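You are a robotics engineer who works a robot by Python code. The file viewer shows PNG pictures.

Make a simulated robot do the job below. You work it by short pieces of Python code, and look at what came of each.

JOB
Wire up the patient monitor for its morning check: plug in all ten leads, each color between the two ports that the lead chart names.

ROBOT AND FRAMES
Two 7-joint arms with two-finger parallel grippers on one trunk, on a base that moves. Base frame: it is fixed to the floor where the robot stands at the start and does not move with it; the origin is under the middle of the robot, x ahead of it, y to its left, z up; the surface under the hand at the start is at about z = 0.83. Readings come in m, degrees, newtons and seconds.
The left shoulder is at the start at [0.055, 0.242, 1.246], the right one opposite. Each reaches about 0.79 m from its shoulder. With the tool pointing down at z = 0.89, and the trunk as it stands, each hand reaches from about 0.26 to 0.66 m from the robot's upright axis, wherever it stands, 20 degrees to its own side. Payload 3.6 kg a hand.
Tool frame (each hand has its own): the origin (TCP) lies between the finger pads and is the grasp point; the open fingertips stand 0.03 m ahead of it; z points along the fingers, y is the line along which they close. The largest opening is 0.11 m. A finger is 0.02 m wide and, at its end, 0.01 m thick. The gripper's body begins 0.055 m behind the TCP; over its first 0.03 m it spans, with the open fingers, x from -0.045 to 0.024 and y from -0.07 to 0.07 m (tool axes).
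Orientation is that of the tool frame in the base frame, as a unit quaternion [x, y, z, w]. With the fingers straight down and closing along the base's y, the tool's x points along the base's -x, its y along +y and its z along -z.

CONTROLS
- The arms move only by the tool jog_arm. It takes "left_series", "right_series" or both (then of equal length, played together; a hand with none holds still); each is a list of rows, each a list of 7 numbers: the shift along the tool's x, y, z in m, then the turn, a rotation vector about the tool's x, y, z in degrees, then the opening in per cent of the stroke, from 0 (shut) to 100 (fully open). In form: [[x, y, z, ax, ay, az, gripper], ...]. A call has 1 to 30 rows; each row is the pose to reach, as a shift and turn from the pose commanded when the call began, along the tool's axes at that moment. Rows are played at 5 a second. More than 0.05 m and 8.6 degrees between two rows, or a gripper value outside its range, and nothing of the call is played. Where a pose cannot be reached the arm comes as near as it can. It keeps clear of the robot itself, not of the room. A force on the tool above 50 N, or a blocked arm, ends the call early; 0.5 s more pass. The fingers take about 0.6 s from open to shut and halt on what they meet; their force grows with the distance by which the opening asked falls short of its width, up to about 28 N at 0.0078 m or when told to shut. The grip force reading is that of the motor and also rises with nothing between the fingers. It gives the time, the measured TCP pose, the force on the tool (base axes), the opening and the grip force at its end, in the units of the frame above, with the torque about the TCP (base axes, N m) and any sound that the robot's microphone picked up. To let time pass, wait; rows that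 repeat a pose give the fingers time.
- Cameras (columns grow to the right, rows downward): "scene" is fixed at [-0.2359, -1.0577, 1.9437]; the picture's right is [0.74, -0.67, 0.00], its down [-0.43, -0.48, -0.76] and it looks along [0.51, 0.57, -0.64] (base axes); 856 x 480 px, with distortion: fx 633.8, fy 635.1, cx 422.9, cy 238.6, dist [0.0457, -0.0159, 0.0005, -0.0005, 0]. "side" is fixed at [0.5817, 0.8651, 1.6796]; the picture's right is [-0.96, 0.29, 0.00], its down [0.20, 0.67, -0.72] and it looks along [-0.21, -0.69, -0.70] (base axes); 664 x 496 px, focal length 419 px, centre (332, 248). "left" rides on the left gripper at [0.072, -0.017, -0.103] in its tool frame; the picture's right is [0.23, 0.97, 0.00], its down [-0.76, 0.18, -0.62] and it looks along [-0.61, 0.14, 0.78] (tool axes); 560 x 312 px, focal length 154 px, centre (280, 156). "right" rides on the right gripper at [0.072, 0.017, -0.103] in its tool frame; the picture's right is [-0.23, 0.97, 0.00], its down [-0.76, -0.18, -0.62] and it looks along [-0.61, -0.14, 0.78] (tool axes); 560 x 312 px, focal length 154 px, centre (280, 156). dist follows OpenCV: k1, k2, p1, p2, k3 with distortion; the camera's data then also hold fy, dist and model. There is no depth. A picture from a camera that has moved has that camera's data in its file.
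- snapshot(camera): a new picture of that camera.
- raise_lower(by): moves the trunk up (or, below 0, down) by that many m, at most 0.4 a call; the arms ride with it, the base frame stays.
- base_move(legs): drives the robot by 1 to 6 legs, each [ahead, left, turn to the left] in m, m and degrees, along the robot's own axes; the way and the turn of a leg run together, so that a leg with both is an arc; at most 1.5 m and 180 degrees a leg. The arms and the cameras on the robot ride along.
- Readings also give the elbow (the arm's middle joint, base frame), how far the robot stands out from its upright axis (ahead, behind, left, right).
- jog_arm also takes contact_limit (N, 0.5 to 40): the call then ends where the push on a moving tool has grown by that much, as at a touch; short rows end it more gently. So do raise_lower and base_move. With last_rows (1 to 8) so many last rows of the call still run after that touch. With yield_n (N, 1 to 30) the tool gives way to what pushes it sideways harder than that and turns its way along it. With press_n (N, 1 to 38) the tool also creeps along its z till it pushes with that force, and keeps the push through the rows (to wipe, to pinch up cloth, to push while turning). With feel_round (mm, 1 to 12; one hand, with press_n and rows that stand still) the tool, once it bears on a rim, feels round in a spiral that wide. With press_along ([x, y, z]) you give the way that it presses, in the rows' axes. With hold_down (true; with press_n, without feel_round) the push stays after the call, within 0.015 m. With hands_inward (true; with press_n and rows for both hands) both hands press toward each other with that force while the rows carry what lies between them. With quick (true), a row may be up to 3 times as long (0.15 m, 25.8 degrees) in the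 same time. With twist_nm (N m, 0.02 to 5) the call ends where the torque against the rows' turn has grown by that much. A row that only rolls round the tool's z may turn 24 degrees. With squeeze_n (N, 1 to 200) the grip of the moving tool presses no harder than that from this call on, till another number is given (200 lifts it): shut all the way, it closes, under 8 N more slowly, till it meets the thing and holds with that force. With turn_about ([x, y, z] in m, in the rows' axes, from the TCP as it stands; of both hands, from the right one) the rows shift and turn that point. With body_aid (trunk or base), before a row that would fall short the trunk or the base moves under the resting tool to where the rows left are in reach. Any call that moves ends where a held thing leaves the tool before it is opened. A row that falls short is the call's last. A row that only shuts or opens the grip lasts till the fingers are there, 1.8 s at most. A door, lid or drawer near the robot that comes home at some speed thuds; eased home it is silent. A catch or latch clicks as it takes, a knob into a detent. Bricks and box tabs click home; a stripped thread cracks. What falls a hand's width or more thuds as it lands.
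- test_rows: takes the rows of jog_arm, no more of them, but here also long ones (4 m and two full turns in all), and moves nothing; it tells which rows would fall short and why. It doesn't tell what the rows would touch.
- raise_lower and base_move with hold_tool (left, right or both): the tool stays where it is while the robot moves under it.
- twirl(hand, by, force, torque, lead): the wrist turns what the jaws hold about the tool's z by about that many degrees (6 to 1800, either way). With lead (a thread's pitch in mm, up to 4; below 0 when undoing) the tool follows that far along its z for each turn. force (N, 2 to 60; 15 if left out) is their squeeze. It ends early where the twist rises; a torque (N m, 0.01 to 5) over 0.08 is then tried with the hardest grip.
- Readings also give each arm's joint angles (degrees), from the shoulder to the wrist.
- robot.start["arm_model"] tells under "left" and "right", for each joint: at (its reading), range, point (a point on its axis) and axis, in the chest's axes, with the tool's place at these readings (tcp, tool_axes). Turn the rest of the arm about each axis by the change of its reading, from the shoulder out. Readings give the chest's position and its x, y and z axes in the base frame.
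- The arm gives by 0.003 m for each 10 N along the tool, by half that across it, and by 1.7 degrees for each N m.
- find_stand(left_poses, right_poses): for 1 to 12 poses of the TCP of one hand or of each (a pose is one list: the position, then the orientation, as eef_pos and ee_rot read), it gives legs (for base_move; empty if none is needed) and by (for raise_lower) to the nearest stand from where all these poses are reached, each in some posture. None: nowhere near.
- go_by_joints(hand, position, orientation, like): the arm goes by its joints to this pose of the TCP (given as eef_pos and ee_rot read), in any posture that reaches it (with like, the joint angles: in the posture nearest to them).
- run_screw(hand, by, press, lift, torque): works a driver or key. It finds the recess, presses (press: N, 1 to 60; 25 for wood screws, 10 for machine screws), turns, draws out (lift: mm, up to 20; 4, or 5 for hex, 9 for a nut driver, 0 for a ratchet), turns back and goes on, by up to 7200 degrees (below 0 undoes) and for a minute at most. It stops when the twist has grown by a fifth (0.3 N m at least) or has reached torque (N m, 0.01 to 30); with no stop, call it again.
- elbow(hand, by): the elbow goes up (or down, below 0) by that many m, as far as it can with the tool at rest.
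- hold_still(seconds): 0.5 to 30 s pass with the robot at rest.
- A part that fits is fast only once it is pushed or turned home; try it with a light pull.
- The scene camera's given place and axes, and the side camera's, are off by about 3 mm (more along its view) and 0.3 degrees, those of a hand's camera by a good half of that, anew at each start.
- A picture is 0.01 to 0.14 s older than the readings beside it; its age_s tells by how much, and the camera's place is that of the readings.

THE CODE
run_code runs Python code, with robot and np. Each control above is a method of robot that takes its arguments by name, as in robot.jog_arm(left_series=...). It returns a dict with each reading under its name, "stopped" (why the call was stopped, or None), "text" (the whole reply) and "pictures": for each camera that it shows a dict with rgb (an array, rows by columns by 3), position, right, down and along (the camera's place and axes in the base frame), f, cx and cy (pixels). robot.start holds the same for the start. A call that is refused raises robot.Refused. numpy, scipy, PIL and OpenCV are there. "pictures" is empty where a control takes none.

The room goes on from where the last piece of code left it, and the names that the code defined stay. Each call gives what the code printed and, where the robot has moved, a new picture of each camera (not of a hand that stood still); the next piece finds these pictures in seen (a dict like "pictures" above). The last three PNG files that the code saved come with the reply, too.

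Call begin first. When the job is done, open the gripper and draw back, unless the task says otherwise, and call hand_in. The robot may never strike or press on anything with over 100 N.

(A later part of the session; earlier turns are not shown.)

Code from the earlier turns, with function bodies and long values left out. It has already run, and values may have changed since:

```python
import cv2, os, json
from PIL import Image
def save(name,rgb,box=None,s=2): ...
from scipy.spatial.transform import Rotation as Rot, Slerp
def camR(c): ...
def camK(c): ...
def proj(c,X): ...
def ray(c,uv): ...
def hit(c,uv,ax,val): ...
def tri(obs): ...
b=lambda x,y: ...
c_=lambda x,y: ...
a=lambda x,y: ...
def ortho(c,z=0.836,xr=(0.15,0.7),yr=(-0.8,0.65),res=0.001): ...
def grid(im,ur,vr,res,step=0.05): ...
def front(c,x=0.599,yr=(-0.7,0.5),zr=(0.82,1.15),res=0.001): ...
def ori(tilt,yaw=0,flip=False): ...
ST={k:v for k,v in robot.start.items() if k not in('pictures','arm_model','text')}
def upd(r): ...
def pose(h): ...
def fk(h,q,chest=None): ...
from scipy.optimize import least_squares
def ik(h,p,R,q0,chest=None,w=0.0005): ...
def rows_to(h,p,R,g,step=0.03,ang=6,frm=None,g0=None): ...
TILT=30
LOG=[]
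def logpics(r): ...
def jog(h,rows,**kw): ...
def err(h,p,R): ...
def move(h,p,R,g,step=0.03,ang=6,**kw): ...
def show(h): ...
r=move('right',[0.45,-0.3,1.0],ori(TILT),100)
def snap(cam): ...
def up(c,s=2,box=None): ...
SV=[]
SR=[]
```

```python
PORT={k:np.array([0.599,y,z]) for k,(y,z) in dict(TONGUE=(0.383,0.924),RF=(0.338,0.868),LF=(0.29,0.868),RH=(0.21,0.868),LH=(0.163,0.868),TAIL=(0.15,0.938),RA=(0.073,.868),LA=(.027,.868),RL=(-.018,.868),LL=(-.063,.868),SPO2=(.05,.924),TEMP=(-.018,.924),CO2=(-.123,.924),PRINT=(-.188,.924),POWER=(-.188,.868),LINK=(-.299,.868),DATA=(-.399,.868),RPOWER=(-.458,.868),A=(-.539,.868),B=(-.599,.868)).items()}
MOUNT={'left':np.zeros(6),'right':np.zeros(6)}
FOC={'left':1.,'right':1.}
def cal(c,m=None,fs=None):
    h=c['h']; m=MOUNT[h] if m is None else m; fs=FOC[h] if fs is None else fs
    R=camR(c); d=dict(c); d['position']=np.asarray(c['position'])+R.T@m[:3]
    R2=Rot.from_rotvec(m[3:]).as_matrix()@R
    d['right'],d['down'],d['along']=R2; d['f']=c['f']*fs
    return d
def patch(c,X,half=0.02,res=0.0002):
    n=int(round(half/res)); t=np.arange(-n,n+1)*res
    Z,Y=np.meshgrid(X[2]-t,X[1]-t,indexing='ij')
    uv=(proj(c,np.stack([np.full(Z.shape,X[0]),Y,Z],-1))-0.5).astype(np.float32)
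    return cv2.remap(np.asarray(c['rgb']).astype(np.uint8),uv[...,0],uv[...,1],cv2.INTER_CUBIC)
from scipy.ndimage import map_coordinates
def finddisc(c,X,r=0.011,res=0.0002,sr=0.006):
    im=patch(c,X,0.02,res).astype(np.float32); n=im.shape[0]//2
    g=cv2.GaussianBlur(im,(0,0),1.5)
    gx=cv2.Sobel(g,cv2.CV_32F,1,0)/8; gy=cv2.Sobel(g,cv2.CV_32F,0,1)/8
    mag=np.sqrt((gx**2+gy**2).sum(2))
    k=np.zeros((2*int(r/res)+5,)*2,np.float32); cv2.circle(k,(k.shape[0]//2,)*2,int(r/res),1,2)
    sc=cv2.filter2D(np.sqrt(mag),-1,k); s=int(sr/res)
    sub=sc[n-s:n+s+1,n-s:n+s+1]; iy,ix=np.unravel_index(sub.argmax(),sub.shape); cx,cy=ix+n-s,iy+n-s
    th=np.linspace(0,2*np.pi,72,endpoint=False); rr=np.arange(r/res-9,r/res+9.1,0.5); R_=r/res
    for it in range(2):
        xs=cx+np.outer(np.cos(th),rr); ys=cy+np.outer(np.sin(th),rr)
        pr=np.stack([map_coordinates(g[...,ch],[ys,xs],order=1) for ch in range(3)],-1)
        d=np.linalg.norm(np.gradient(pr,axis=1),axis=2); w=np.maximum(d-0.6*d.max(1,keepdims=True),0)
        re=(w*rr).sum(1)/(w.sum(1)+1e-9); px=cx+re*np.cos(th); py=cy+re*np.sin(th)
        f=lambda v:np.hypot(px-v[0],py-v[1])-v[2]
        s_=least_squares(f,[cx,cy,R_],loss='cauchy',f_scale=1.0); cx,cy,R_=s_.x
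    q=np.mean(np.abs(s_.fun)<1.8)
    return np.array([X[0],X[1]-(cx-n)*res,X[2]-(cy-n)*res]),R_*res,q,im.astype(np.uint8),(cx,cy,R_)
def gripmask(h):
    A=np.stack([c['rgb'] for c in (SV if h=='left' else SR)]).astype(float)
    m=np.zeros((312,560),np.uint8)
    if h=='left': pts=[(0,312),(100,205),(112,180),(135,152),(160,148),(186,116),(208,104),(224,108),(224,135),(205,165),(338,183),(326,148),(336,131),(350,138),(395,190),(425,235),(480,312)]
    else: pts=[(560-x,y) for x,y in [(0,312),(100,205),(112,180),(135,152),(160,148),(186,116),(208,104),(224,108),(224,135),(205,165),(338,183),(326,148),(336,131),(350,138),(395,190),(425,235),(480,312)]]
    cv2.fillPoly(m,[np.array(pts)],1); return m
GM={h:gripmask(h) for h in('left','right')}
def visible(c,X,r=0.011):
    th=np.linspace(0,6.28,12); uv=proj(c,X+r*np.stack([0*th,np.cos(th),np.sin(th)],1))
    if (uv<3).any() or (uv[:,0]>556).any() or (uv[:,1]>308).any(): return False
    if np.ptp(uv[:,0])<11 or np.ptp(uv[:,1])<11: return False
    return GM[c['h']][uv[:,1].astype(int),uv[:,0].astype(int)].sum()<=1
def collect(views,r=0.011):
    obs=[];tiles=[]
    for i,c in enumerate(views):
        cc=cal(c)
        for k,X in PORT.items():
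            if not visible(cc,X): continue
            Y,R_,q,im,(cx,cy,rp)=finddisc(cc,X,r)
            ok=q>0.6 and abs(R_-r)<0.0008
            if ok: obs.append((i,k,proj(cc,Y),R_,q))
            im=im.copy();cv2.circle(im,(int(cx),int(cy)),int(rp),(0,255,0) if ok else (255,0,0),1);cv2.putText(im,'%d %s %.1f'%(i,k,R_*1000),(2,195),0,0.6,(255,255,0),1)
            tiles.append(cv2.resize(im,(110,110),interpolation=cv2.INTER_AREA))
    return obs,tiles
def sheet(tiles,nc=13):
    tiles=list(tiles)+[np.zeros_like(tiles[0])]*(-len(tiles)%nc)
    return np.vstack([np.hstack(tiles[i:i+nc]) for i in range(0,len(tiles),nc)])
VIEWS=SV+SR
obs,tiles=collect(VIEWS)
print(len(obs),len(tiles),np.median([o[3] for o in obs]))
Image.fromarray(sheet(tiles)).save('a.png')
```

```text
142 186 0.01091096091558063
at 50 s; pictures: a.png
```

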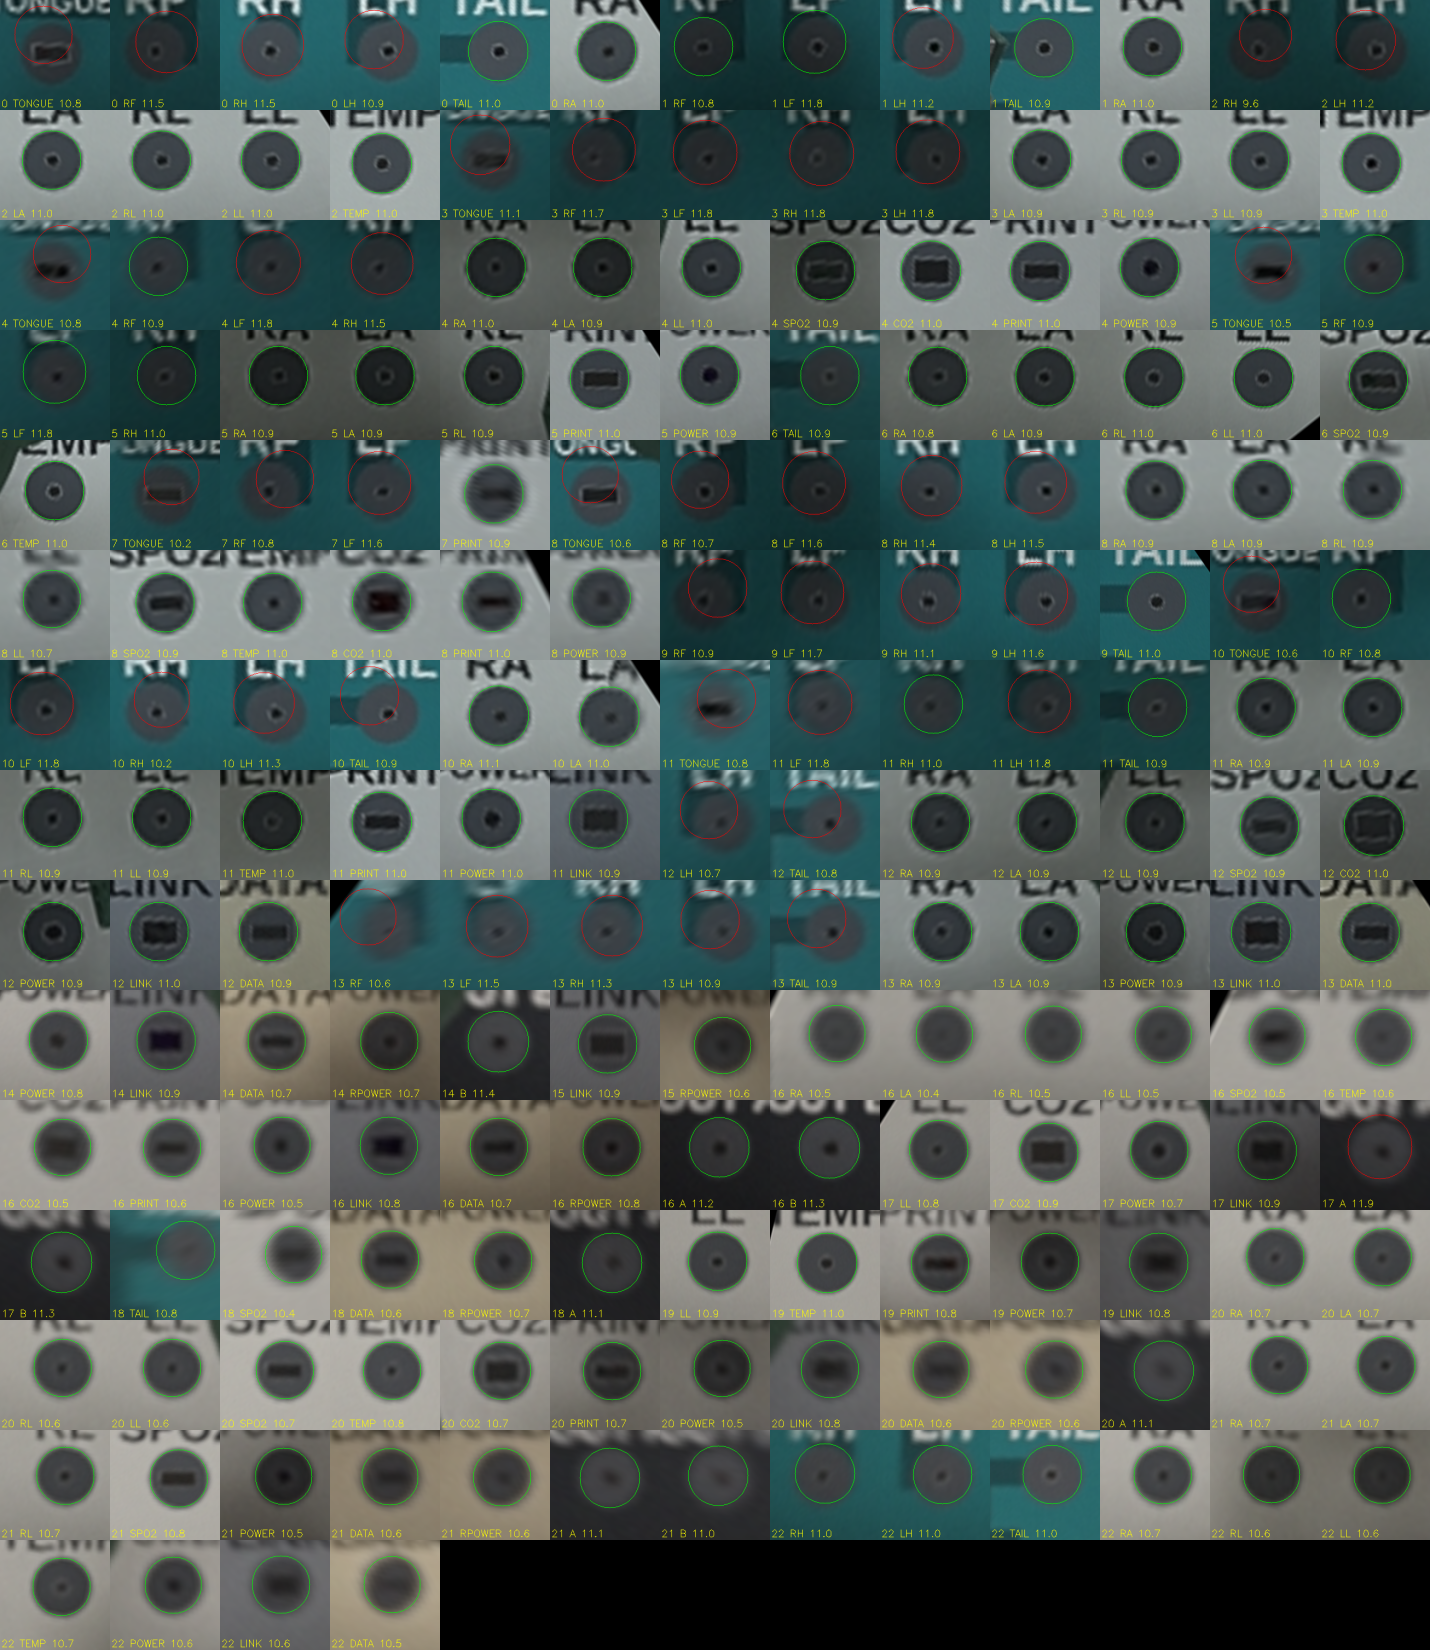

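```python
def finddisc(c,X,r=0.011,res=0.0002,sr=0.006):
    im=patch(c,X,0.02,res).astype(np.float32); n=im.shape[0]//2
    f_=im
    if X[1]>0.11:
        ra=(im[...,0]+2)/(im[...,1]+2); v=im[...,1]; ra=np.minimum(ra,0.85); ra[v>1.5*np.median(v)]=0.5
        f_=np.repeat((ra*200)[...,None],3,2)
    g=cv2.GaussianBlur(f_,(0,0),2)
    gx=cv2.Sobel(g,cv2.CV_32F,1,0)/8; gy=cv2.Sobel(g,cv2.CV_32F,0,1)/8
    mag=np.sqrt((gx**2+gy**2).sum(2))
    k=np.zeros((2*int(r/res)+5,)*2,np.float32); cv2.circle(k,(k.shape[0]//2,)*2,int(r/res),1,2)
    sc=cv2.filter2D(np.sqrt(mag),-1,k); s=int(sr/res)
    sub=sc[n-s:n+s+1,n-s:n+s+1]; iy,ix=np.unravel_index(sub.argmax(),sub.shape); cx,cy=ix+n-s,iy+n-s
    th=np.linspace(0,2*np.pi,72,endpoint=False); rr=np.arange(r/res-9,r/res+9.1,0.5); R_=r/res
    for it in range(2):
        xs=cx+np.outer(np.cos(th),rr); ys=cy+np.outer(np.sin(th),rr)
        pr=np.stack([map_coordinates(g[...,ch],[ys,xs],order=1) for ch in range(3)],-1)
        d=np.linalg.norm(np.gradient(pr,axis=1),axis=2); w=np.maximum(d-0.6*d.max(1,keepdims=True),0)
        re=(w*rr).sum(1)/(w.sum(1)+1e-9); px=cx+re*np.cos(th); py=cy+re*np.sin(th)
        f=lambda v:np.hypot(px-v[0],py-v[1])-v[2]
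        s_=least_squares(f,[cx,cy,R_],loss='cauchy',f_scale=1.0); cx,cy,R_=s_.x
    q=np.mean(np.abs(s_.fun)<2)
    return np.array([X[0],X[1]-(cx-n)*res,X[2]-(cy-n)*res]),R_*res,q,im.astype(np.uint8),(cx,cy,R_)
def BA(views,obs,perview=True,verbose=True):
    names=list(PORT); nv=len(views)
    def unpack(v): return {'left':v[:6],'right':v[6:12]},dict(zip(names,v[12:72].reshape(-1,3))),v[72:].reshape(-1,6)
    P0=np.array([PORT[k] for k in names])
    byv={}
    for o in obs: byv.setdefault(o[0],[]).append(o)
    def f(v):
        M,Pp,pv=unpack(v); out=[]
        for i,os_ in byv.items():
            c=views[i]; cc=cal(c,M[c['h']]+(pv[i] if perview else 0))
            out.append(((proj(cc,np.array([Pp[o[1]] for o in os_]))-np.array([o[2] for o in os_]))/0.15).ravel())
        out+= [v[[0,1,2,6,7,8]]/0.002,v[[3,4,5,9,10,11]]/0.003,(v[12:72]-P0.ravel())/0.01]
        if perview: out.append((pv/np.array([.0003]*3+[.0008]*3)).ravel())
        return np.concatenate(out)
    v0=np.r_[MOUNT['left'],MOUNT['right'],P0.ravel(),np.zeros(6*nv if perview else 0)]
    s=least_squares(f,v0,x_scale=0.001,loss='soft_l1',max_nfev=30)
    M,Pp,pv=unpack(s.x); res=s.fun[:2*len(obs)]*0.15
    sd=np.sqrt(np.diag(np.linalg.inv(s.jac.T@s.jac)))
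    if verbose:
        print('rms px',np.sqrt(np.mean(res**2)),np.median(np.abs(res)),'n',len(obs))
        for h,o in(('left',0),('right',6)): print(h,M[h][:3]*1000,np.degrees(M[h][3:]),sd[o:o+3]*1000)
        if perview: print('perview sd',pv[:,:3].std(0)*1000,np.degrees(pv[:,3:].std(0)))
        for j,k in enumerate(names): print(k,Pp[k],(sd[12+3*j:15+3*j]*1000).round(2),sum(o[1]==k for o in obs))
    return M,Pp,pv
obs,tiles=collect(VIEWS)
M,Pp,pv=BA(VIEWS,obs,False)
MOUNT.update(M);PORT.update(Pp)
obs,tiles=collect(VIEWS)
M,Pp,pv=BA(VIEWS,obs,True)
Image.fromarray(sheet(tiles)).save('a.png')
```

```text
rms px 0.5310873701202299 0.2953144529389249 n 185
left [-0.8694 -0.8393 -1.0747] [ 0.2086 -0.1465  0.0645] [0.237  0.3363 0.1974]
right [ 2.7575 -0.8955  0.8099] [-0.0845  0.0137  0.096 ] [0.2944 0.2928 0.2198]
TONGUE [0.5974 0.3843 0.9249] [0.28 0.38 0.36] 8
RF [0.5986 0.3412 0.8706] [0.25 0.28 0.38] 10
LF [0.5989 0.2922 0.8705] [0.22 0.26 0.37] 10
RH [0.5987 0.2117 0.8704] [0.21 0.23 0.34] 11
LH [0.5988 0.1623 0.8701] [0.18 0.22 0.32] 11
TAIL [0.5986 0.1489 0.9398] [0.2  0.22 0.33] 10
RA [0.5995 0.0718 0.8701] [0.17 0.25 0.32] 14
LA [0.5995 0.0266 0.8699] [0.19 0.26 0.33] 13
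RL [ 0.5998 -0.0183  0.8699] [0.22 0.25 0.3 ] 10
LL [ 0.5995 -0.0627  0.8697] [0.17 0.22 0.29] 12
SPO2 [0.5996 0.0484 0.925 ] [0.19 0.27 0.31] 8
TEMP [ 0.5992 -0.0179  0.9248] [0.21 0.21 0.3 ] 9
CO2 [ 0.5993 -0.1229  0.9247] [0.21 0.25 0.36] 6
PRINT [ 0.5993 -0.1878  0.9253] [0.19 0.27 0.31] 8
POWER [ 0.5995 -0.1878  0.8699] [0.19 0.23 0.32] 13
LINK [ 0.5991 -0.2978  0.8692] [0.2  0.25 0.34] 10
DATA [ 0.5989 -0.3974  0.8696] [0.24 0.33 0.34] 8
RPOWER [ 0.5989 -0.4574  0.8695] [0.4  0.34 0.47] 6
A [ 0.5993 -0.5379  0.8699] [0.38 0.38 0.32] 4
B [ 0.6    -0.5985  0.8691] [0.5  0.57 0.67] 4
rms px 0.06237814459803145 0.028877704628079925 n 180
left [-0.8273 -0.0522 -1.1528] [-0.1164 -0.1402 -0.0496] [0.4821 0.6025 0.4978]
right [ 1.8517 -1.121   0.5855] [-0.1054 -0.0533  0.0095] [0.5204 0.6104 0.5157]
perview sd [0.4418 0.6205 0.3426] [0.0203 0.0526 0.0808]
TONGUE [0.5986 0.3848 0.9246] [0.63 0.58 0.68] 8
RF [0.5987 0.3413 0.87  ] [0.58 0.53 0.67] 10
LF [0.5989 0.2921 0.8698] [0.55 0.51 0.65] 9
RH [0.5989 0.2116 0.8698] [0.51 0.49 0.62] 11
LH [0.5988 0.1619 0.8696] [0.48 0.48 0.6 ] 11
TAIL [0.5989 0.1486 0.9395] [0.48 0.48 0.6 ] 10
RA [0.5989 0.0718 0.8694] [0.46 0.48 0.59] 14
LA [0.5988 0.0266 0.8693] [0.45 0.48 0.59] 13
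RL [ 0.5988 -0.0184  0.8693] [0.45 0.48 0.59] 10
LL [ 0.5989 -0.0633  0.8692] [0.44 0.47 0.59] 11
SPO2 [0.5989 0.0486 0.9245] [0.46 0.49 0.59] 8
TEMP [ 0.5988 -0.0184  0.9243] [0.45 0.47 0.59] 9
CO2 [ 0.5988 -0.1234  0.9242] [0.45 0.49 0.59] 6
PRINT [ 0.5988 -0.1883  0.9241] [0.46 0.5  0.61] 8
POWER [ 0.5988 -0.1883  0.8691] [0.46 0.49 0.6 ] 13
LINK [ 0.5988 -0.2982  0.8689] [0.49 0.49 0.62] 10
DATA [ 0.5987 -0.3981  0.8688] [0.54 0.52 0.66] 8
RPOWER [ 0.5987 -0.4578  0.8687] [0.62 0.58 0.7 ] 6
A [ 0.5988 -0.538   0.8685] [0.73 0.77 0.74] 3
B [ 0.5988 -0.5979  0.8687] [0.84 1.03 0.79] 2
at 50 s; pictures: a.png
```

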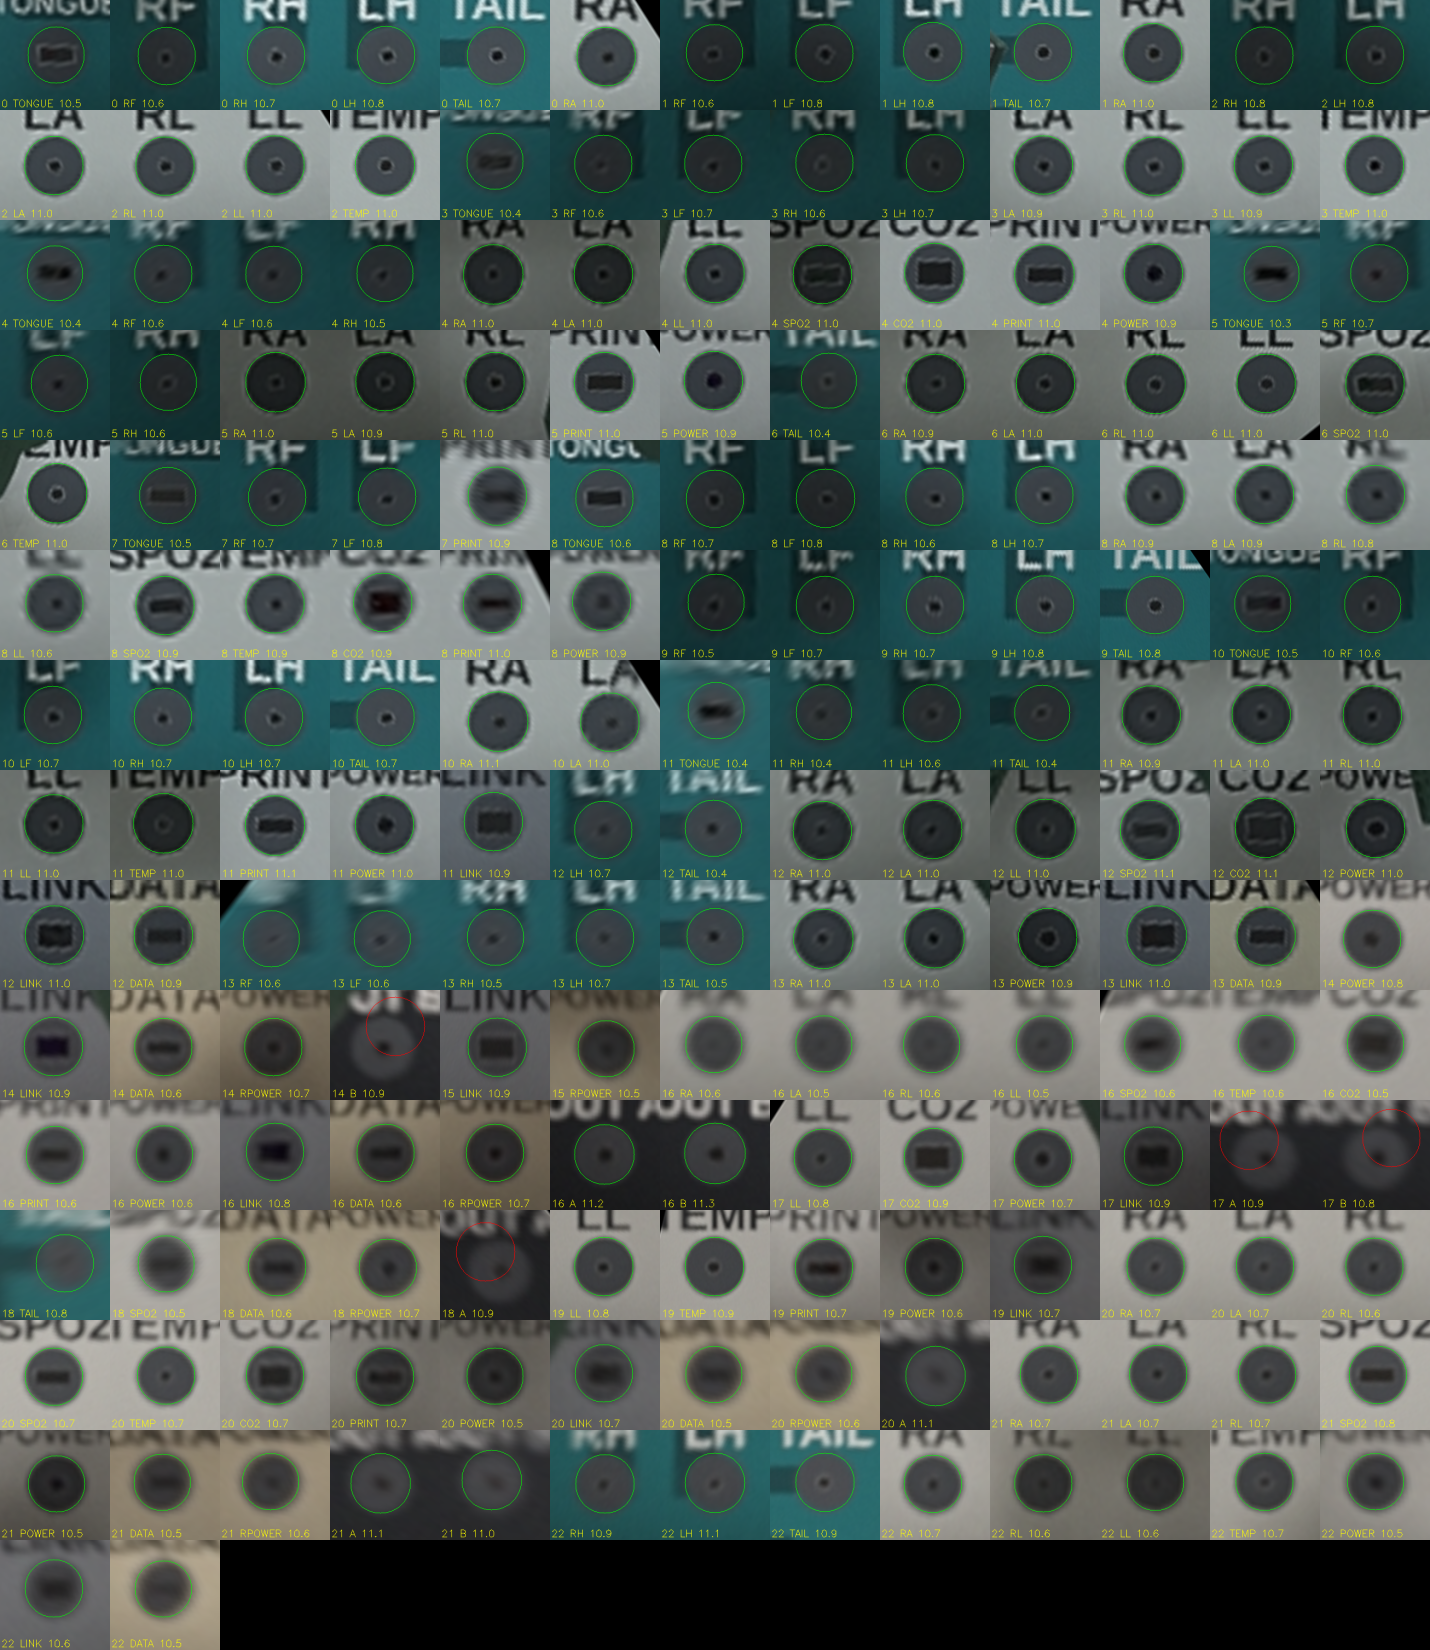

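```python
MOUNT.update(M)
for k,X in Pp.items():
    X=X.copy(); dz=X[2]-0.0015*X[1]
    z=min((0.8693,0.9243,0.9393),key=lambda a:abs(a-dz)); PORT[k]=np.array([0.5988,X[1]+0.0015*(X[2]-0.9),z])
PORT['B'][1]=-0.598;PORT['A'][1]=-0.538;PORT['RPOWER'][1]=-0.458
def locate(c,names=None,verbose=False,mask=True):
    h=c['h']; m=MOUNT[h].copy(); info=None
    for it in range(2):
        cc=cal(c,m); ob=[]
        for k,X in PORT.items():
            if names is not None and k not in names: continue
            if not visible(cc,X): continue
            Y,R_,q,_,_=finddisc(cc,X,sr=0.004 if it==0 else 0.002)
            if q>0.7 and abs(R_-0.0108)<0.0006: ob.append((k,proj(cc,Y),q))
        if not ob: d=cal(c); d['used']=[]; d['res']=np.zeros(1); return d
        Xs=np.array([PORT[o[0]] for o in ob]);U=np.array([o[1] for o in ob])
        f=lambda v:np.r_[((proj(cal(c,MOUNT[h]+v),Xs)-U)/0.12).ravel(),v/np.array([.0006]*3+[.0012]*3)]
        s=least_squares(f,np.zeros(6),x_scale=0.001,loss='soft_l1'); m=MOUNT[h]+s.x
    d=cal(c,m); d['used']=[o[0] for o in ob]; d['res']=s.fun[:-6]*0.12; d['dm']=s.x
    if verbose: print('loc',d['used'],np.abs(d['res']).max().round(2),(s.x[:3]*1000).round(2),np.degrees(s.x[3:]).round(2))
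    return d
LV=[locate(c) for c in VIEWS]
TC={}
for h in('left','right'):
    L=[c for c in LV if c['h']==h]
    t=np.array([c['tR'].inv().apply(c['position']-c['tp']) for c in L]); Rs=Rot.from_matrix([c['tR'].as_matrix().T@camR(c).T for c in L])
    TC[h]=(t.mean(0),Rs.mean()); print(h,t.mean(0),t.std(0)*1000,(Rs*Rs.mean().inv()).as_rotvec(degrees=True).std(0))
def toolpose(c):
    t,Rc=TC[c['h']]; R=Rot.from_matrix(camR(c).T)*Rc.inv(); return c['position']-R.apply(t),R
for c in LV: 
    p,R=toolpose(c); print(c['h'],p,c['tp'],(R*ori(30).inv()).as_rotvec(degrees=True).round(2),len(c['used']),np.abs(c['res']).max().round(2))
def top(c,X,half=0.035,res=0.0002):
    n=int(round(half/res)); t=np.arange(-n,n+1)*res
    A,B=np.meshgrid(X[0]-t,X[1]-t,indexing='ij')
    uv=(proj(c,np.stack([A,B,np.full(A.shape,X[2])],-1))-0.5).astype(np.float32)
    return cv2.remap(np.asarray(c['rgb']).astype(np.uint8),uv[...,0],uv[...,1],cv2.INTER_CUBIC)
T=[top(LV[i],np.array(X)) for i,X in ((1,(.53,.24,.835)),(2,(.53,.24,.835)),(2,(.53,.115,.835)),(5,(.53,.115,.835)),(4,(.535,.003,.835)),(13,(.535,.003,.835)),(0,(.545,.385,.835)),(1,(.545,.385,.835)),(13,(.515,-.218,.835)),(12,(.515,-.218,.835)),(14,(.515,-.41,.835)),(17,(.515,-.335,.835)))]
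Image.fromarray(sheet(T,4)).save('a.png')
```

```text
left [ 0.0728 -0.0174 -0.1034] [0.5503 0.5915 0.6768] [0.0775 0.0757 0.1219]
right [ 0.0725  0.0191 -0.1018] [0.4819 0.6802 0.4385] [0.0852 0.0721 0.0795]
left [0.5332 0.3594 0.9393] [0.5341 0.3597 0.939 ] [-0.17 -0.15 -0.  ] 6 0.24
left [0.5366 0.3095 0.8985] [0.5368 0.3099 0.8991] [-0.13 -0.17  0.05] 5 0.07
left [0.5341 0.1897 0.9016] [0.5347 0.1905 0.9007] [0.3  0.3  0.19] 6 0.06
left [0.5345 0.15   0.9406] [0.5349 0.1496 0.9415] [-0.08 -0.05 -0.28] 8 0.24
left [0.5355 0.0482 0.9376] [0.536  0.0471 0.9387] [ 0.19  0.05 -0.14] 11 0.31
left [0.5342 0.0318 0.8987] [0.5339 0.0322 0.8984] [-0.35 -0.07  0.17] 9 0.26
left [0.53   0.0593 0.9612] [0.5305 0.0598 0.9608] [  2.48 -14.76  19.65] 7 0.11
left [0.521  0.149  0.9498] [0.5194 0.1495 0.9507] [  2.64  14.5  -19.53] 4 0.15
left [0.53   0.2794 0.9589] [0.53   0.2795 0.9584] [ -1.95 -14.69 -15.14] 14 0.22
left [0.5198 0.2993 0.9507] [0.5195 0.2991 0.9509] [-3.   14.52 24.83] 5 0.21
left [0.5367 0.332  0.9695] [0.5368 0.3324 0.97  ] [-0.18  0.17  0.07] 8 0.41
left [ 0.5364 -0.0399  0.9601] [ 0.5366 -0.04    0.959 ] [-0.06  0.17 -0.03] 12 0.27
left [ 0.5349 -0.1316  0.9421] [ 0.5351 -0.1322  0.9425] [ 0.29 -0.11  0.45] 10 0.13
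left [ 0.5351 -0.1404  0.8993] [ 0.5343 -0.1408  0.899 ] [-0.23 -0.07 -0.34] 10 0.21
right [ 0.5346 -0.4313  0.8998] [ 0.5337 -0.4311  0.8996] [ 0.09 -0.06  0.03] 5 0.05
right [ 0.5223 -0.4493  0.9395] [ 0.5218 -0.4495  0.9399] [  3.51  14.77 -24.92] 2 0.21
right [ 0.5304 -0.3982  0.9491] [ 0.5299 -0.3989  0.9494] [  1.42 -14.63  14.59] 14 0.07
right [ 0.5364 -0.3181  0.9009] [ 0.5365 -0.3185  0.9001] [-0.17 -0.17 -0.08] 6 0.07
right [ 0.5193 -0.2515  0.9403] [ 0.5194 -0.2505  0.9398] [-2.27 14.78 20.21] 5 0.31
right [ 0.5309 -0.2009  0.9595] [ 0.5309 -0.2007  0.9597] [ -2.15 -14.98 -14.83] 5 0.07
right [ 0.5349 -0.1694  0.9406] [ 0.5354 -0.1695  0.9406] [-0.02 -0.04  0.15] 12 0.09
right [ 0.5345 -0.1618  0.8987] [ 0.5353 -0.1609  0.8988] [ 0.   -0.01  0.02] 9 0.25
right [ 0.5339 -0.0515  0.94  ] [ 0.5337 -0.0522  0.9403] [-0.07  0.1  -0.06] 10 0.07
at 50 s; pictures: a.png
```

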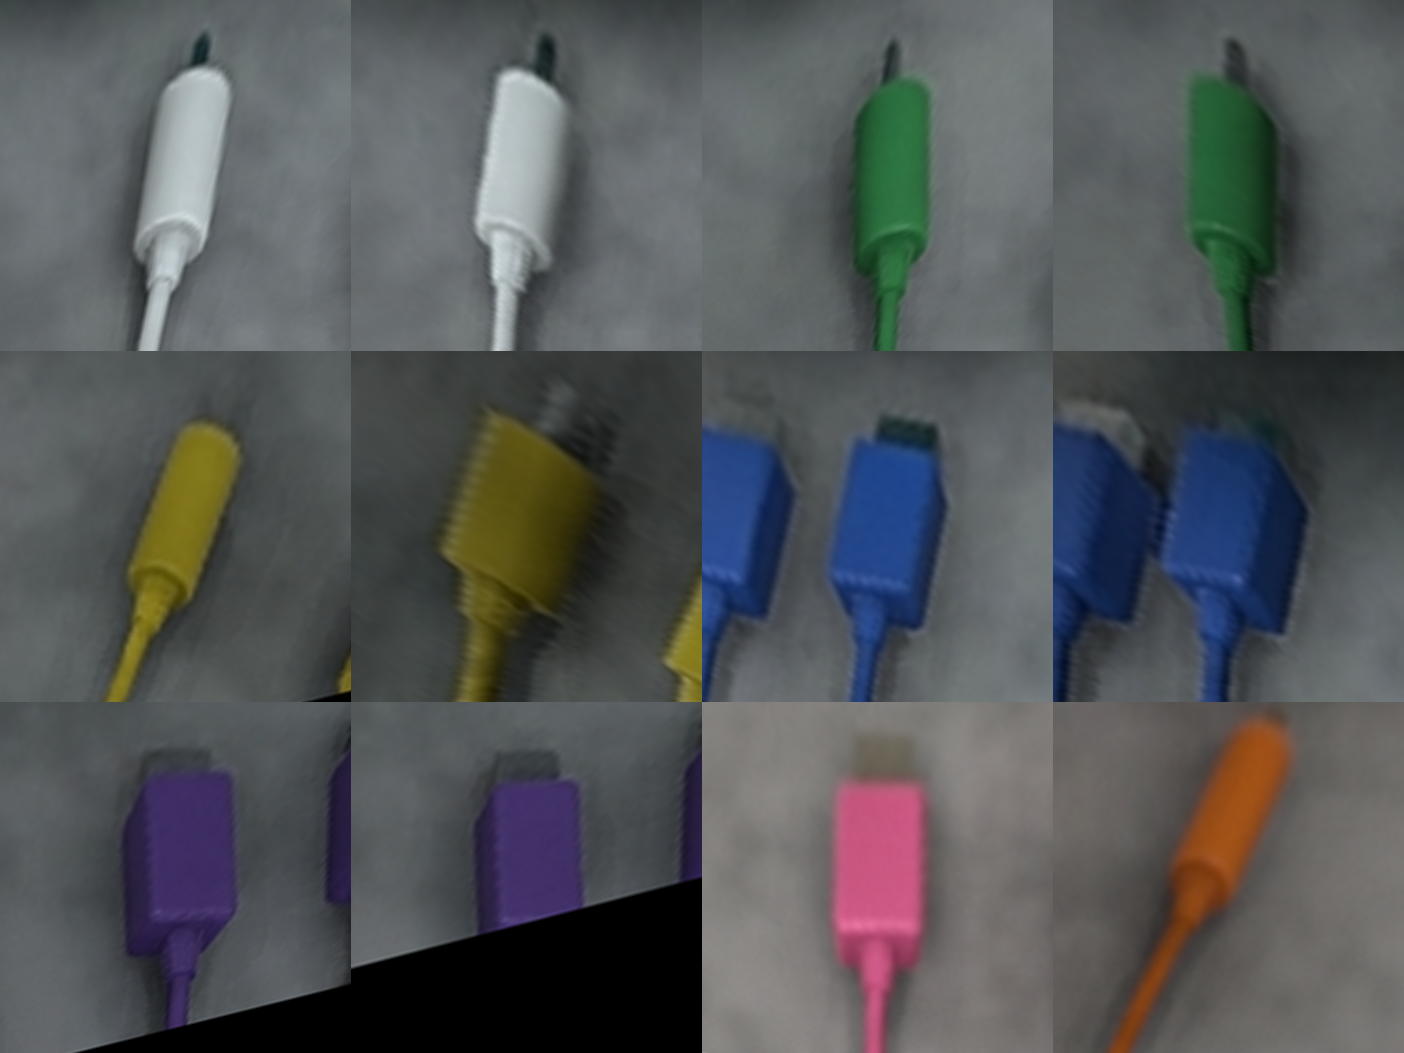

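```python
from scipy.spatial import ConvexHull
ZT=0.8293
def verts(kind,dims):
    L,W,H=dims
    if kind=='cyl':
        th=np.linspace(0,2*np.pi,32,endpoint=False); ring=np.stack([0*th,W/2*np.cos(th),W/2*np.sin(th)],1)
        return np.vstack([ring+[L/2,0,0],ring-[L/2,0,0]])
    return np.array([[a*L/2,b*W/2,c*H/2] for a in(-1,1) for b in(-1,1) for c in(-1,1)])
def plugR(yaw,pitch=0,roll=0): return Rot.from_euler('ZYX',[yaw,-pitch,roll],degrees=True)
def colness(im,col):
    im=im.astype(np.float32)+3; R_,G_,B_=im[...,0],im[...,1],im[...,2]
    return dict(white=lambda:(R_+G_+B_)/3,black=lambda:-(R_+G_+B_)/3,green=lambda:G_-(R_+B_)/2,red=lambda:R_-(G_+B_)/2,blue=lambda:B_-R_,yellow=lambda:(R_+G_)/2-B_,pink=lambda:R_-G_,purple=lambda:B_-G_,orange=lambda:R_-B_,brown=lambda:R_-B_)[col]()
def outline(c,V):
    uv=proj(c,V); return uv[ConvexHull(uv).vertices]
def edgepts(c,poly,col,sr,mask=None):
    F=colness(np.asarray(c['rgb']),col); cl=np.vstack([poly,poly[:1]]); d=np.diff(cl,axis=0); l=np.hypot(*d.T); s=np.r_[0,np.cumsum(l)]
    ss=np.arange(0,s[-1],1.0); i=np.searchsorted(s,ss,'right')-1; p=cl[i]+d[i]*((ss-s[i])/l[i])[:,None]; n=np.stack([d[i,1],-d[i,0]],1)/l[i,None]
    t=np.arange(-sr,sr+.01,0.25); Q=p[:,None]+n[:,None]*t[None,:,None]
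    pr=map_coordinates(F,[Q[...,1]-.5,Q[...,0]-.5],order=3,mode='nearest'); g=-np.gradient(pr,axis=1)
    gm=g.max(1); k=g.argmax(1); w=np.maximum(g-0.5*gm[:,None],0)*(np.abs(np.arange(len(t))[None]-k[:,None])<=5)
    te=(w*t).sum(1)/(w.sum(1)+1e-9); E=p+n*te[:,None]
    ok=(gm>0.35*np.median(gm))&(k>0)&(k<len(t)-1)&(E[:,0]>2)&(E[:,1]>2)&(E[:,0]<F.shape[1]-2)&(E[:,1]<F.shape[0]-2)
    if mask is not None: ok&=mask[np.clip(E[:,1].astype(int),0,311),np.clip(E[:,0].astype(int),0,559)]==0
    return E[ok]
def sdist(poly,E):
    d=np.roll(poly,-1,0)-poly; n=np.stack([d[:,1],-d[:,0]],1)/np.hypot(*d.T)[:,None]
    return ((E[:,None]-poly[None])*n[None]).sum(2).max(1)
KIND=dict(white='cyl',black='cyl',green='cyl',red='cyl',yellow='cyl',orange='cyl',brown='cyl',blue='box',purple='box',pink='box')
DIM={k:([0.03,0.012,0.012] if v=='cyl' else [0.027,0.016,0.01]) for k,v in KIND.items()}
def fitplug(views,col,x0,free='xy w',sig=None,srs=(4,3,2,1.5),masks=None):
    # params: x y z yaw pitch roll L W H
    p0=np.array(list(x0)+list(DIM[col]),float)
    sg=np.array(sig if sig is not None else [.01,.01,.0003,15,1,1,1e-5,1e-5,1e-5]); p=p0.copy()
    V=lambda p:plugR(*p[3:6]).apply(verts(KIND[col],p[6:9]))+p[:3]
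    for sr in srs:
        Es=[edgepts(c,outline(c,V(p)),col,sr,None if masks is None else masks[j]) for j,c in enumerate(views)]
        f=lambda u:np.concatenate([sdist(outline(c,V(p0+u*sg)),E)/0.4 for c,E in zip(views,Es) if len(E)]+[u])
        s=least_squares(f,(p-p0)/sg,loss='cauchy',f_scale=max(1,sr/1.5),diff_step=None,x_scale=1.0,max_nfev=40); p=p0+s.x*sg
    tl=[]
    for c,E in zip(views,Es):
        o=outline(c,V(p)); ce=o.mean(0).round().astype(int); h=32; z=4
        im=cv2.getRectSubPix(np.asarray(c['rgb']).astype(np.uint8),(2*h,2*h),(ce[0]-.5,ce[1]-.5)); im=cv2.resize(im,None,fx=z,fy=z,interpolation=cv2.INTER_CUBIC)
        cv2.polylines(im,[(((o-ce+h)*z-.5)*16).astype(np.int32)],True,(0,255,255),1,cv2.LINE_AA,4)
        tl.append(np.ascontiguousarray(im[::-1,::-1]) if 'h' in c else im)
    return p,np.median(np.abs(s.fun[:-9]))*0.4,tl
def goodviews(X,views,n=5):
    o=[]
    for c in views:
        uv=proj(c,X+np.array([[.02,0,0],[-.02,0,0]]))
        if (uv>8).all() and (uv[:,0]<552).all() and (uv[:,1]<200).all() and GM[c['h']][uv[:,1].astype(int),uv[:,0].astype(int)].sum()==0: o.append((np.linalg.norm(c['position']-X),c))
    return [c for d,c in sorted(o,key=lambda a:a[0])[:n]]
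T=[]
for col,x,y,yw in (('white',.531,.239,-9),('green',.530,.115,0),('yellow',.535,.003,-18),('red',.615,.487,12),('blue',.545,.383,-8),('purple',.516,-.218,0),('pink',.514,-.41,0),('orange',.521,-.336,-25),('black',.472,-.117,33),('brown',.51,-.608,-27)):
    vs=goodviews(np.array([x,y,.835]),LV)
    if not vs: print(col,'none'); continue
    p,e,tl=fitplug(vs,col,[x,y,.835,yw,0,0],sig=[.01,.01,.003,15,3,1,.005,.003,.003],srs=(4,3,3,2,1.5))
    print(col,p,'bottom',p[2]-(p[7] if KIND[col]=='cyl' else p[8])/2,round(e,2)); T+=(tl+[tl[0]*0]*5)[:5]
Image.fromarray(sheet(T[:25],5)).save('a.png');Image.fromarray(sheet(T[25:],5)).save('b.png')
```

```text
white [ 0.5288  0.2395  0.8364 -9.3928  0.2799  0.2145  0.028   0.013   0.012 ] bottom 0.8299570473514185 0.13
green [ 0.5272  0.1129  0.8365 -0.5761 -0.0999 -0.0011  0.0275  0.0127  0.012 ] bottom 0.8301597506716538 0.14
yellow [  0.5351   0.0018   0.8365 -19.776   -0.2811  -0.2419   0.0276   0.0127   0.012 ] bottom 0.8301029549978782 0.12
red [ 0.6149  0.4838  0.837  11.725   0.3173  0.0399  0.0271  0.012   0.012 ] bottom 0.8310098772380851 0.15
blue [  0.5423   0.3826   0.8356 -10.594   -1.7951  -0.1022   0.027    0.0151   0.0118] bottom 0.8297606931005046 0.14
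purple [ 0.5155 -0.2174  0.8367  2.0619 -0.4345  2.5769  0.0266  0.015   0.0117] bottom 0.8308638604341658 0.18
pink [ 0.5134 -0.4105  0.8364 -1.4559  0.676   1.366   0.027   0.0163  0.0111] bottom 0.8309144033354137 0.22
orange [  0.5251  -0.3348   0.8365 -24.1641  -0.2205   0.3266   0.0275   0.0125   0.012 ] bottom 0.8301830084741368 0.17
black [ 0.4724 -0.1187  0.8364 28.7902  0.0387  0.0861  0.0273  0.0128  0.012 ] bottom 0.8299881813772422 0.07
brown [  0.5129  -0.6054   0.8358 -28.7295  -0.7652  -0.0768   0.0276   0.012    0.012 ] bottom 0.8297727613848109 0.19
at 50 s; pictures: a.png, b.png
```

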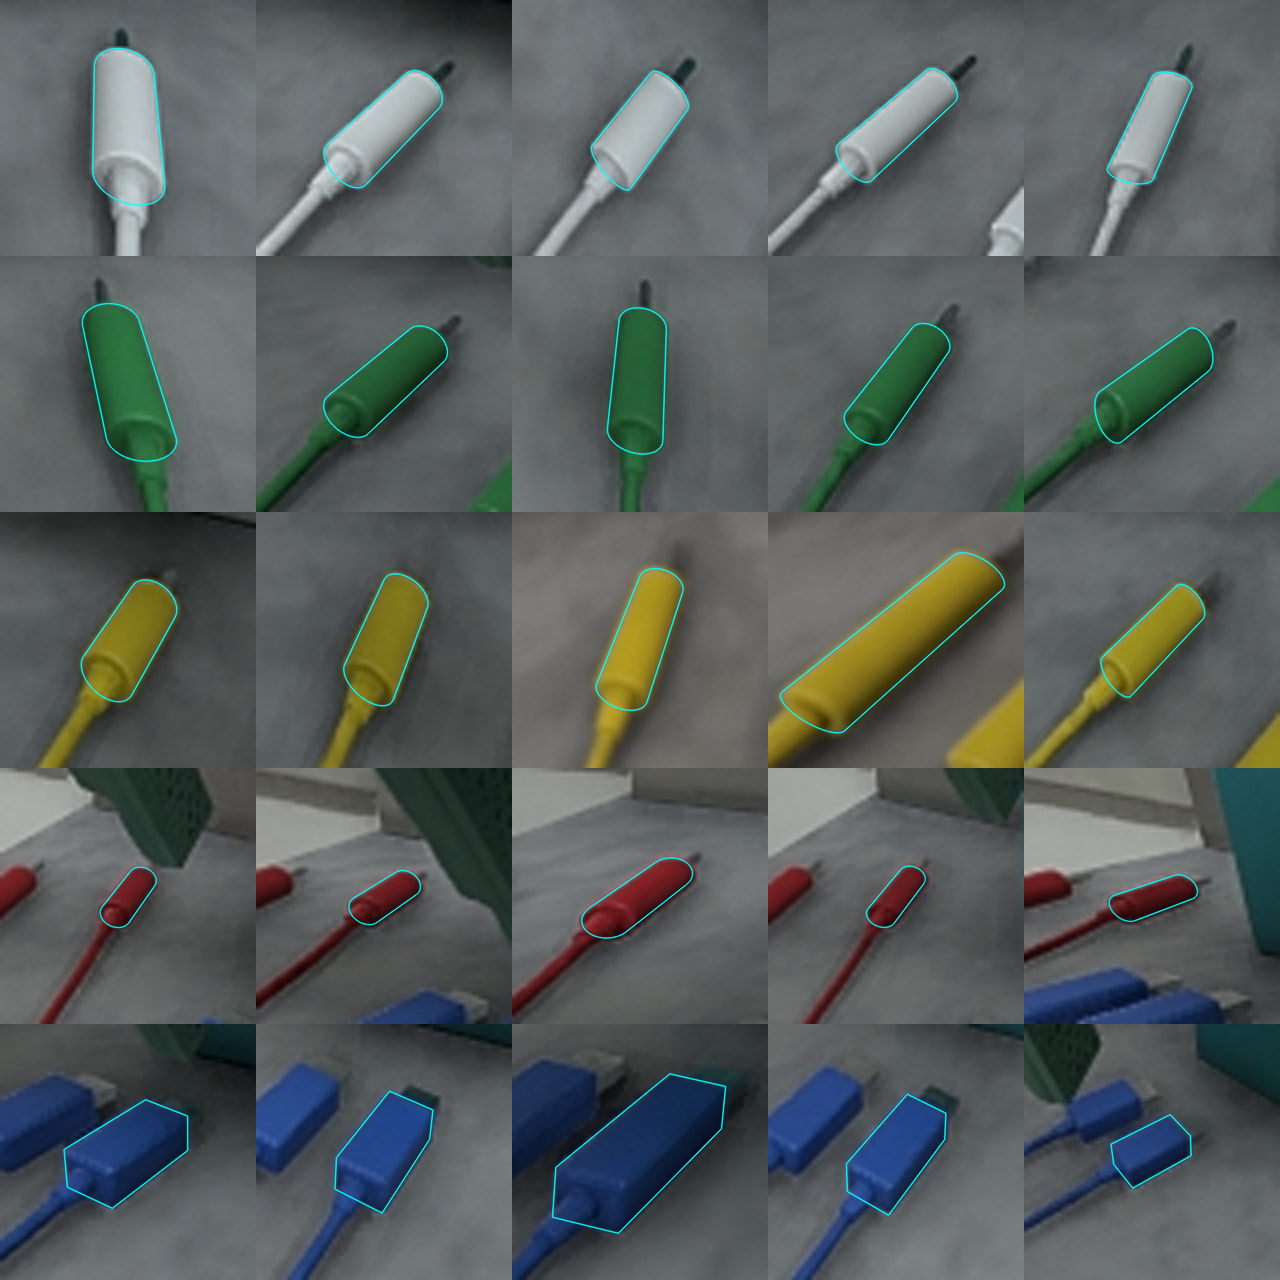

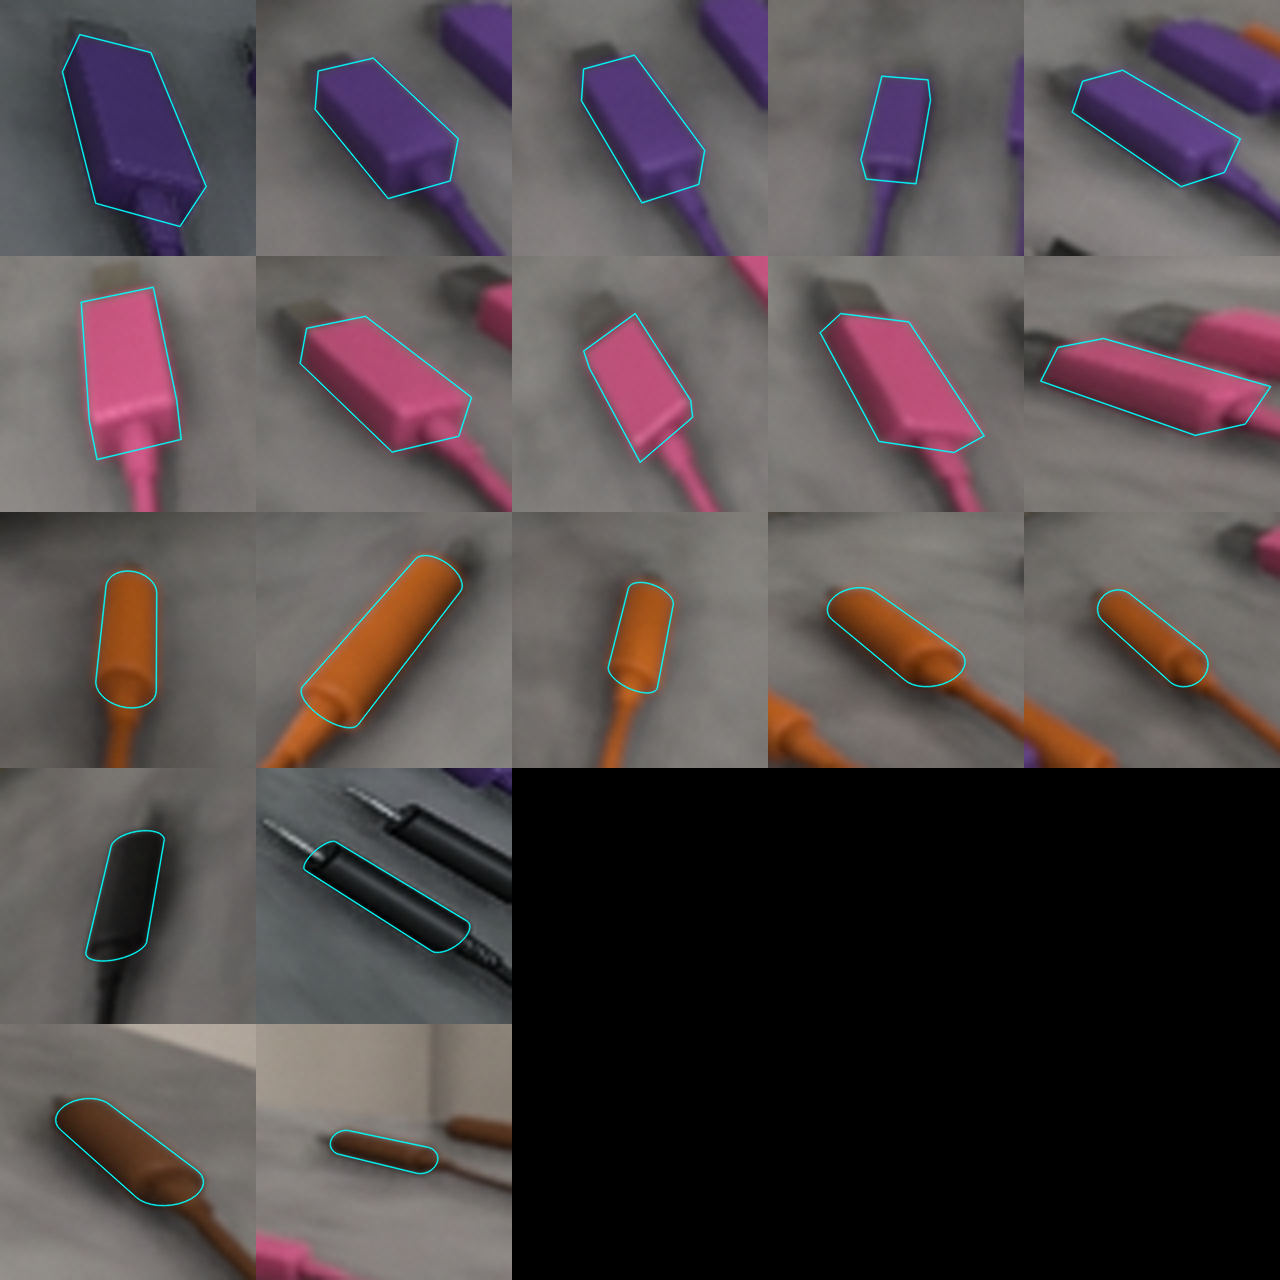

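```python
ZT=0.830
for k in DIM: DIM[k]=[0.0276,0.0128,0.0128] if KIND[k]=='cyl' else [0.027,0.0153,0.0117]
DIM['pink']=[0.027,0.0163,0.0115]
CMD={h:pose(h) for h in('left','right')}; GRIP={'left':100,'right':100}
def go(h,p=None,R=None,g=None,step=0.03,ang=6,hold=0,test=True,**kw):
    p=CMD[h][0] if p is None else np.asarray(p,float); R=CMD[h][1] if R is None else R; g=GRIP[h] if g is None else g
    rows=rows_to(h,p,R,g,step,ang,frm=CMD[h]); rows+= [rows[-1]]*hold
    assert len(rows)<=30,len(rows)
    if test and np.linalg.norm(p-CMD[h][0])>0.01:
        tt=robot.test_rows(**{h+'_series':rows})['text']
        if 'every row' not in tt: raise RuntimeError(tt)
    r=jog(h,rows,**kw); GRIP[h]=g
    mp,mR=pose(h)
    if r['stopped'] or np.linalg.norm(mp-p)>0.004 or (mR*R.inv()).magnitude()>0.03:
        if not r['stopped']: print('off target',(mp-p)*1000,(mR*R.inv()).as_rotvec(degrees=True))
        CMD[h]=(mp,mR)
    else: CMD[h]=(p,R)
    return r
def toolcam(h):
    t,Rc=TC[h]; Rm=Rc.as_matrix().T
    return dict(position=t,right=Rm[0],down=Rm[1],along=Rm[2],f=154.1,cx=280.,cy=156.,h=h)
def fmask(h,o,pad=0.0007):
    m=np.zeros((312,560),np.uint8); c=toolcam(h)
    pts=[(0,312),(100,205),(112,182),(135,168),(160,160),(205,163),(338,181),(400,190),(425,235),(480,312)]
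    if h=='right': pts=[(560-x,y) for x,y in pts]
    cv2.fillPoly(m,[np.array(pts)],1)
    for s in(-1,1):
        for (z0,z1,th,hw) in((0,0.03,0.010,0.01),(-0.055,0.003,0.015,0.011),(-0.06,-0.045,0.022,0.013)):
            V=np.array([[a*(hw+pad),s*(o/2+b),z] for a in(-1,1) for b in(-pad,th+pad) for z in(z0,z1+pad)])
            cv2.fillConvexPoly(m,((outline(c,V)-.5)*16).astype(np.int32),1,8,4)
    return m
def snap(cam):
    r=upd(robot.snapshot(camera=cam)); c=dict(r['pictures'][cam])
    if cam in('left','right'):
        c['h']=cam; c['tp'],c['tR']=pose(cam); c['mask']=fmask(cam,ST[cam+'_opening']); LOG.append(c)
    return c
def visible(c,X,r=0.011):
    th=np.linspace(0,6.28,12); uv=proj(c,X+r*np.stack([0*th,np.cos(th),np.sin(th)],1))
    if (uv<3).any() or (uv[:,0]>556).any() or (uv[:,1]>308).any(): return False
    if np.ptp(uv[:,0])<9 or np.ptp(uv[:,1])<9: return False
    return c.get('mask',GM[c['h']])[uv[:,1].astype(int),uv[:,0].astype(int)].sum()<=1
def look(h,sync=True,verbose=True):
    c=locate(snap(h),verbose=verbose); p,R=toolpose(c)
    if len(c['used'])<2: p=(p+c['tp'])/2
    if verbose: print(' true-cmd',((p-CMD[h][0])*1000).round(1),(R*CMD[h][1].inv()).as_rotvec(degrees=True).round(2))
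    if sync: CMD[h]=(p,R)
    return c
GX=0.014; ZG=0.8620
def grasp_pose(x,y,yaw,dz=0):
    return np.array([x-GX*np.cos(np.radians(yaw)),y-GX*np.sin(np.radians(yaw)),ZG+dz]),ori(TILT,yaw)
p,R=grasp_pose(0.5288,0.2395,-9.4,0.03)
go('left',p,R,30,hold=1); c=look('left')
pp,e,tl=fitplug([c],'white',[.5288,.2395,.8364,-9.4,0,0],masks=[c['mask']]);print(pp,e)
im=np.asarray(c['rgb']).copy(); cs,_=cv2.findContours(c['mask'],cv2.RETR_LIST,cv2.CHAIN_APPROX_NONE); cv2.drawContours(im,cs,-1,(255,0,0),1)
Image.fromarray(np.vstack([up(c,4,(130,0,430,190)),up({'rgb':im},4,(130,0,430,190))])).save('a.png')
```

```text
loc ['RF', 'RA', 'LA', 'RL', 'LL', 'TEMP'] 0.07 [ 0.04 -0.59  0.4 ] [-0.04  0.01  0.13]
 true-cmd [-1.5 -2.2  0.7] [-0.21  0.04  0.17]
[ 0.5254  0.2393  0.8395 -9.2108 -0.7917 -0.0305  0.0276  0.0128  0.0128] 0.0861222351614784
at 51 s; pictures: scene, left, side, a.png
```

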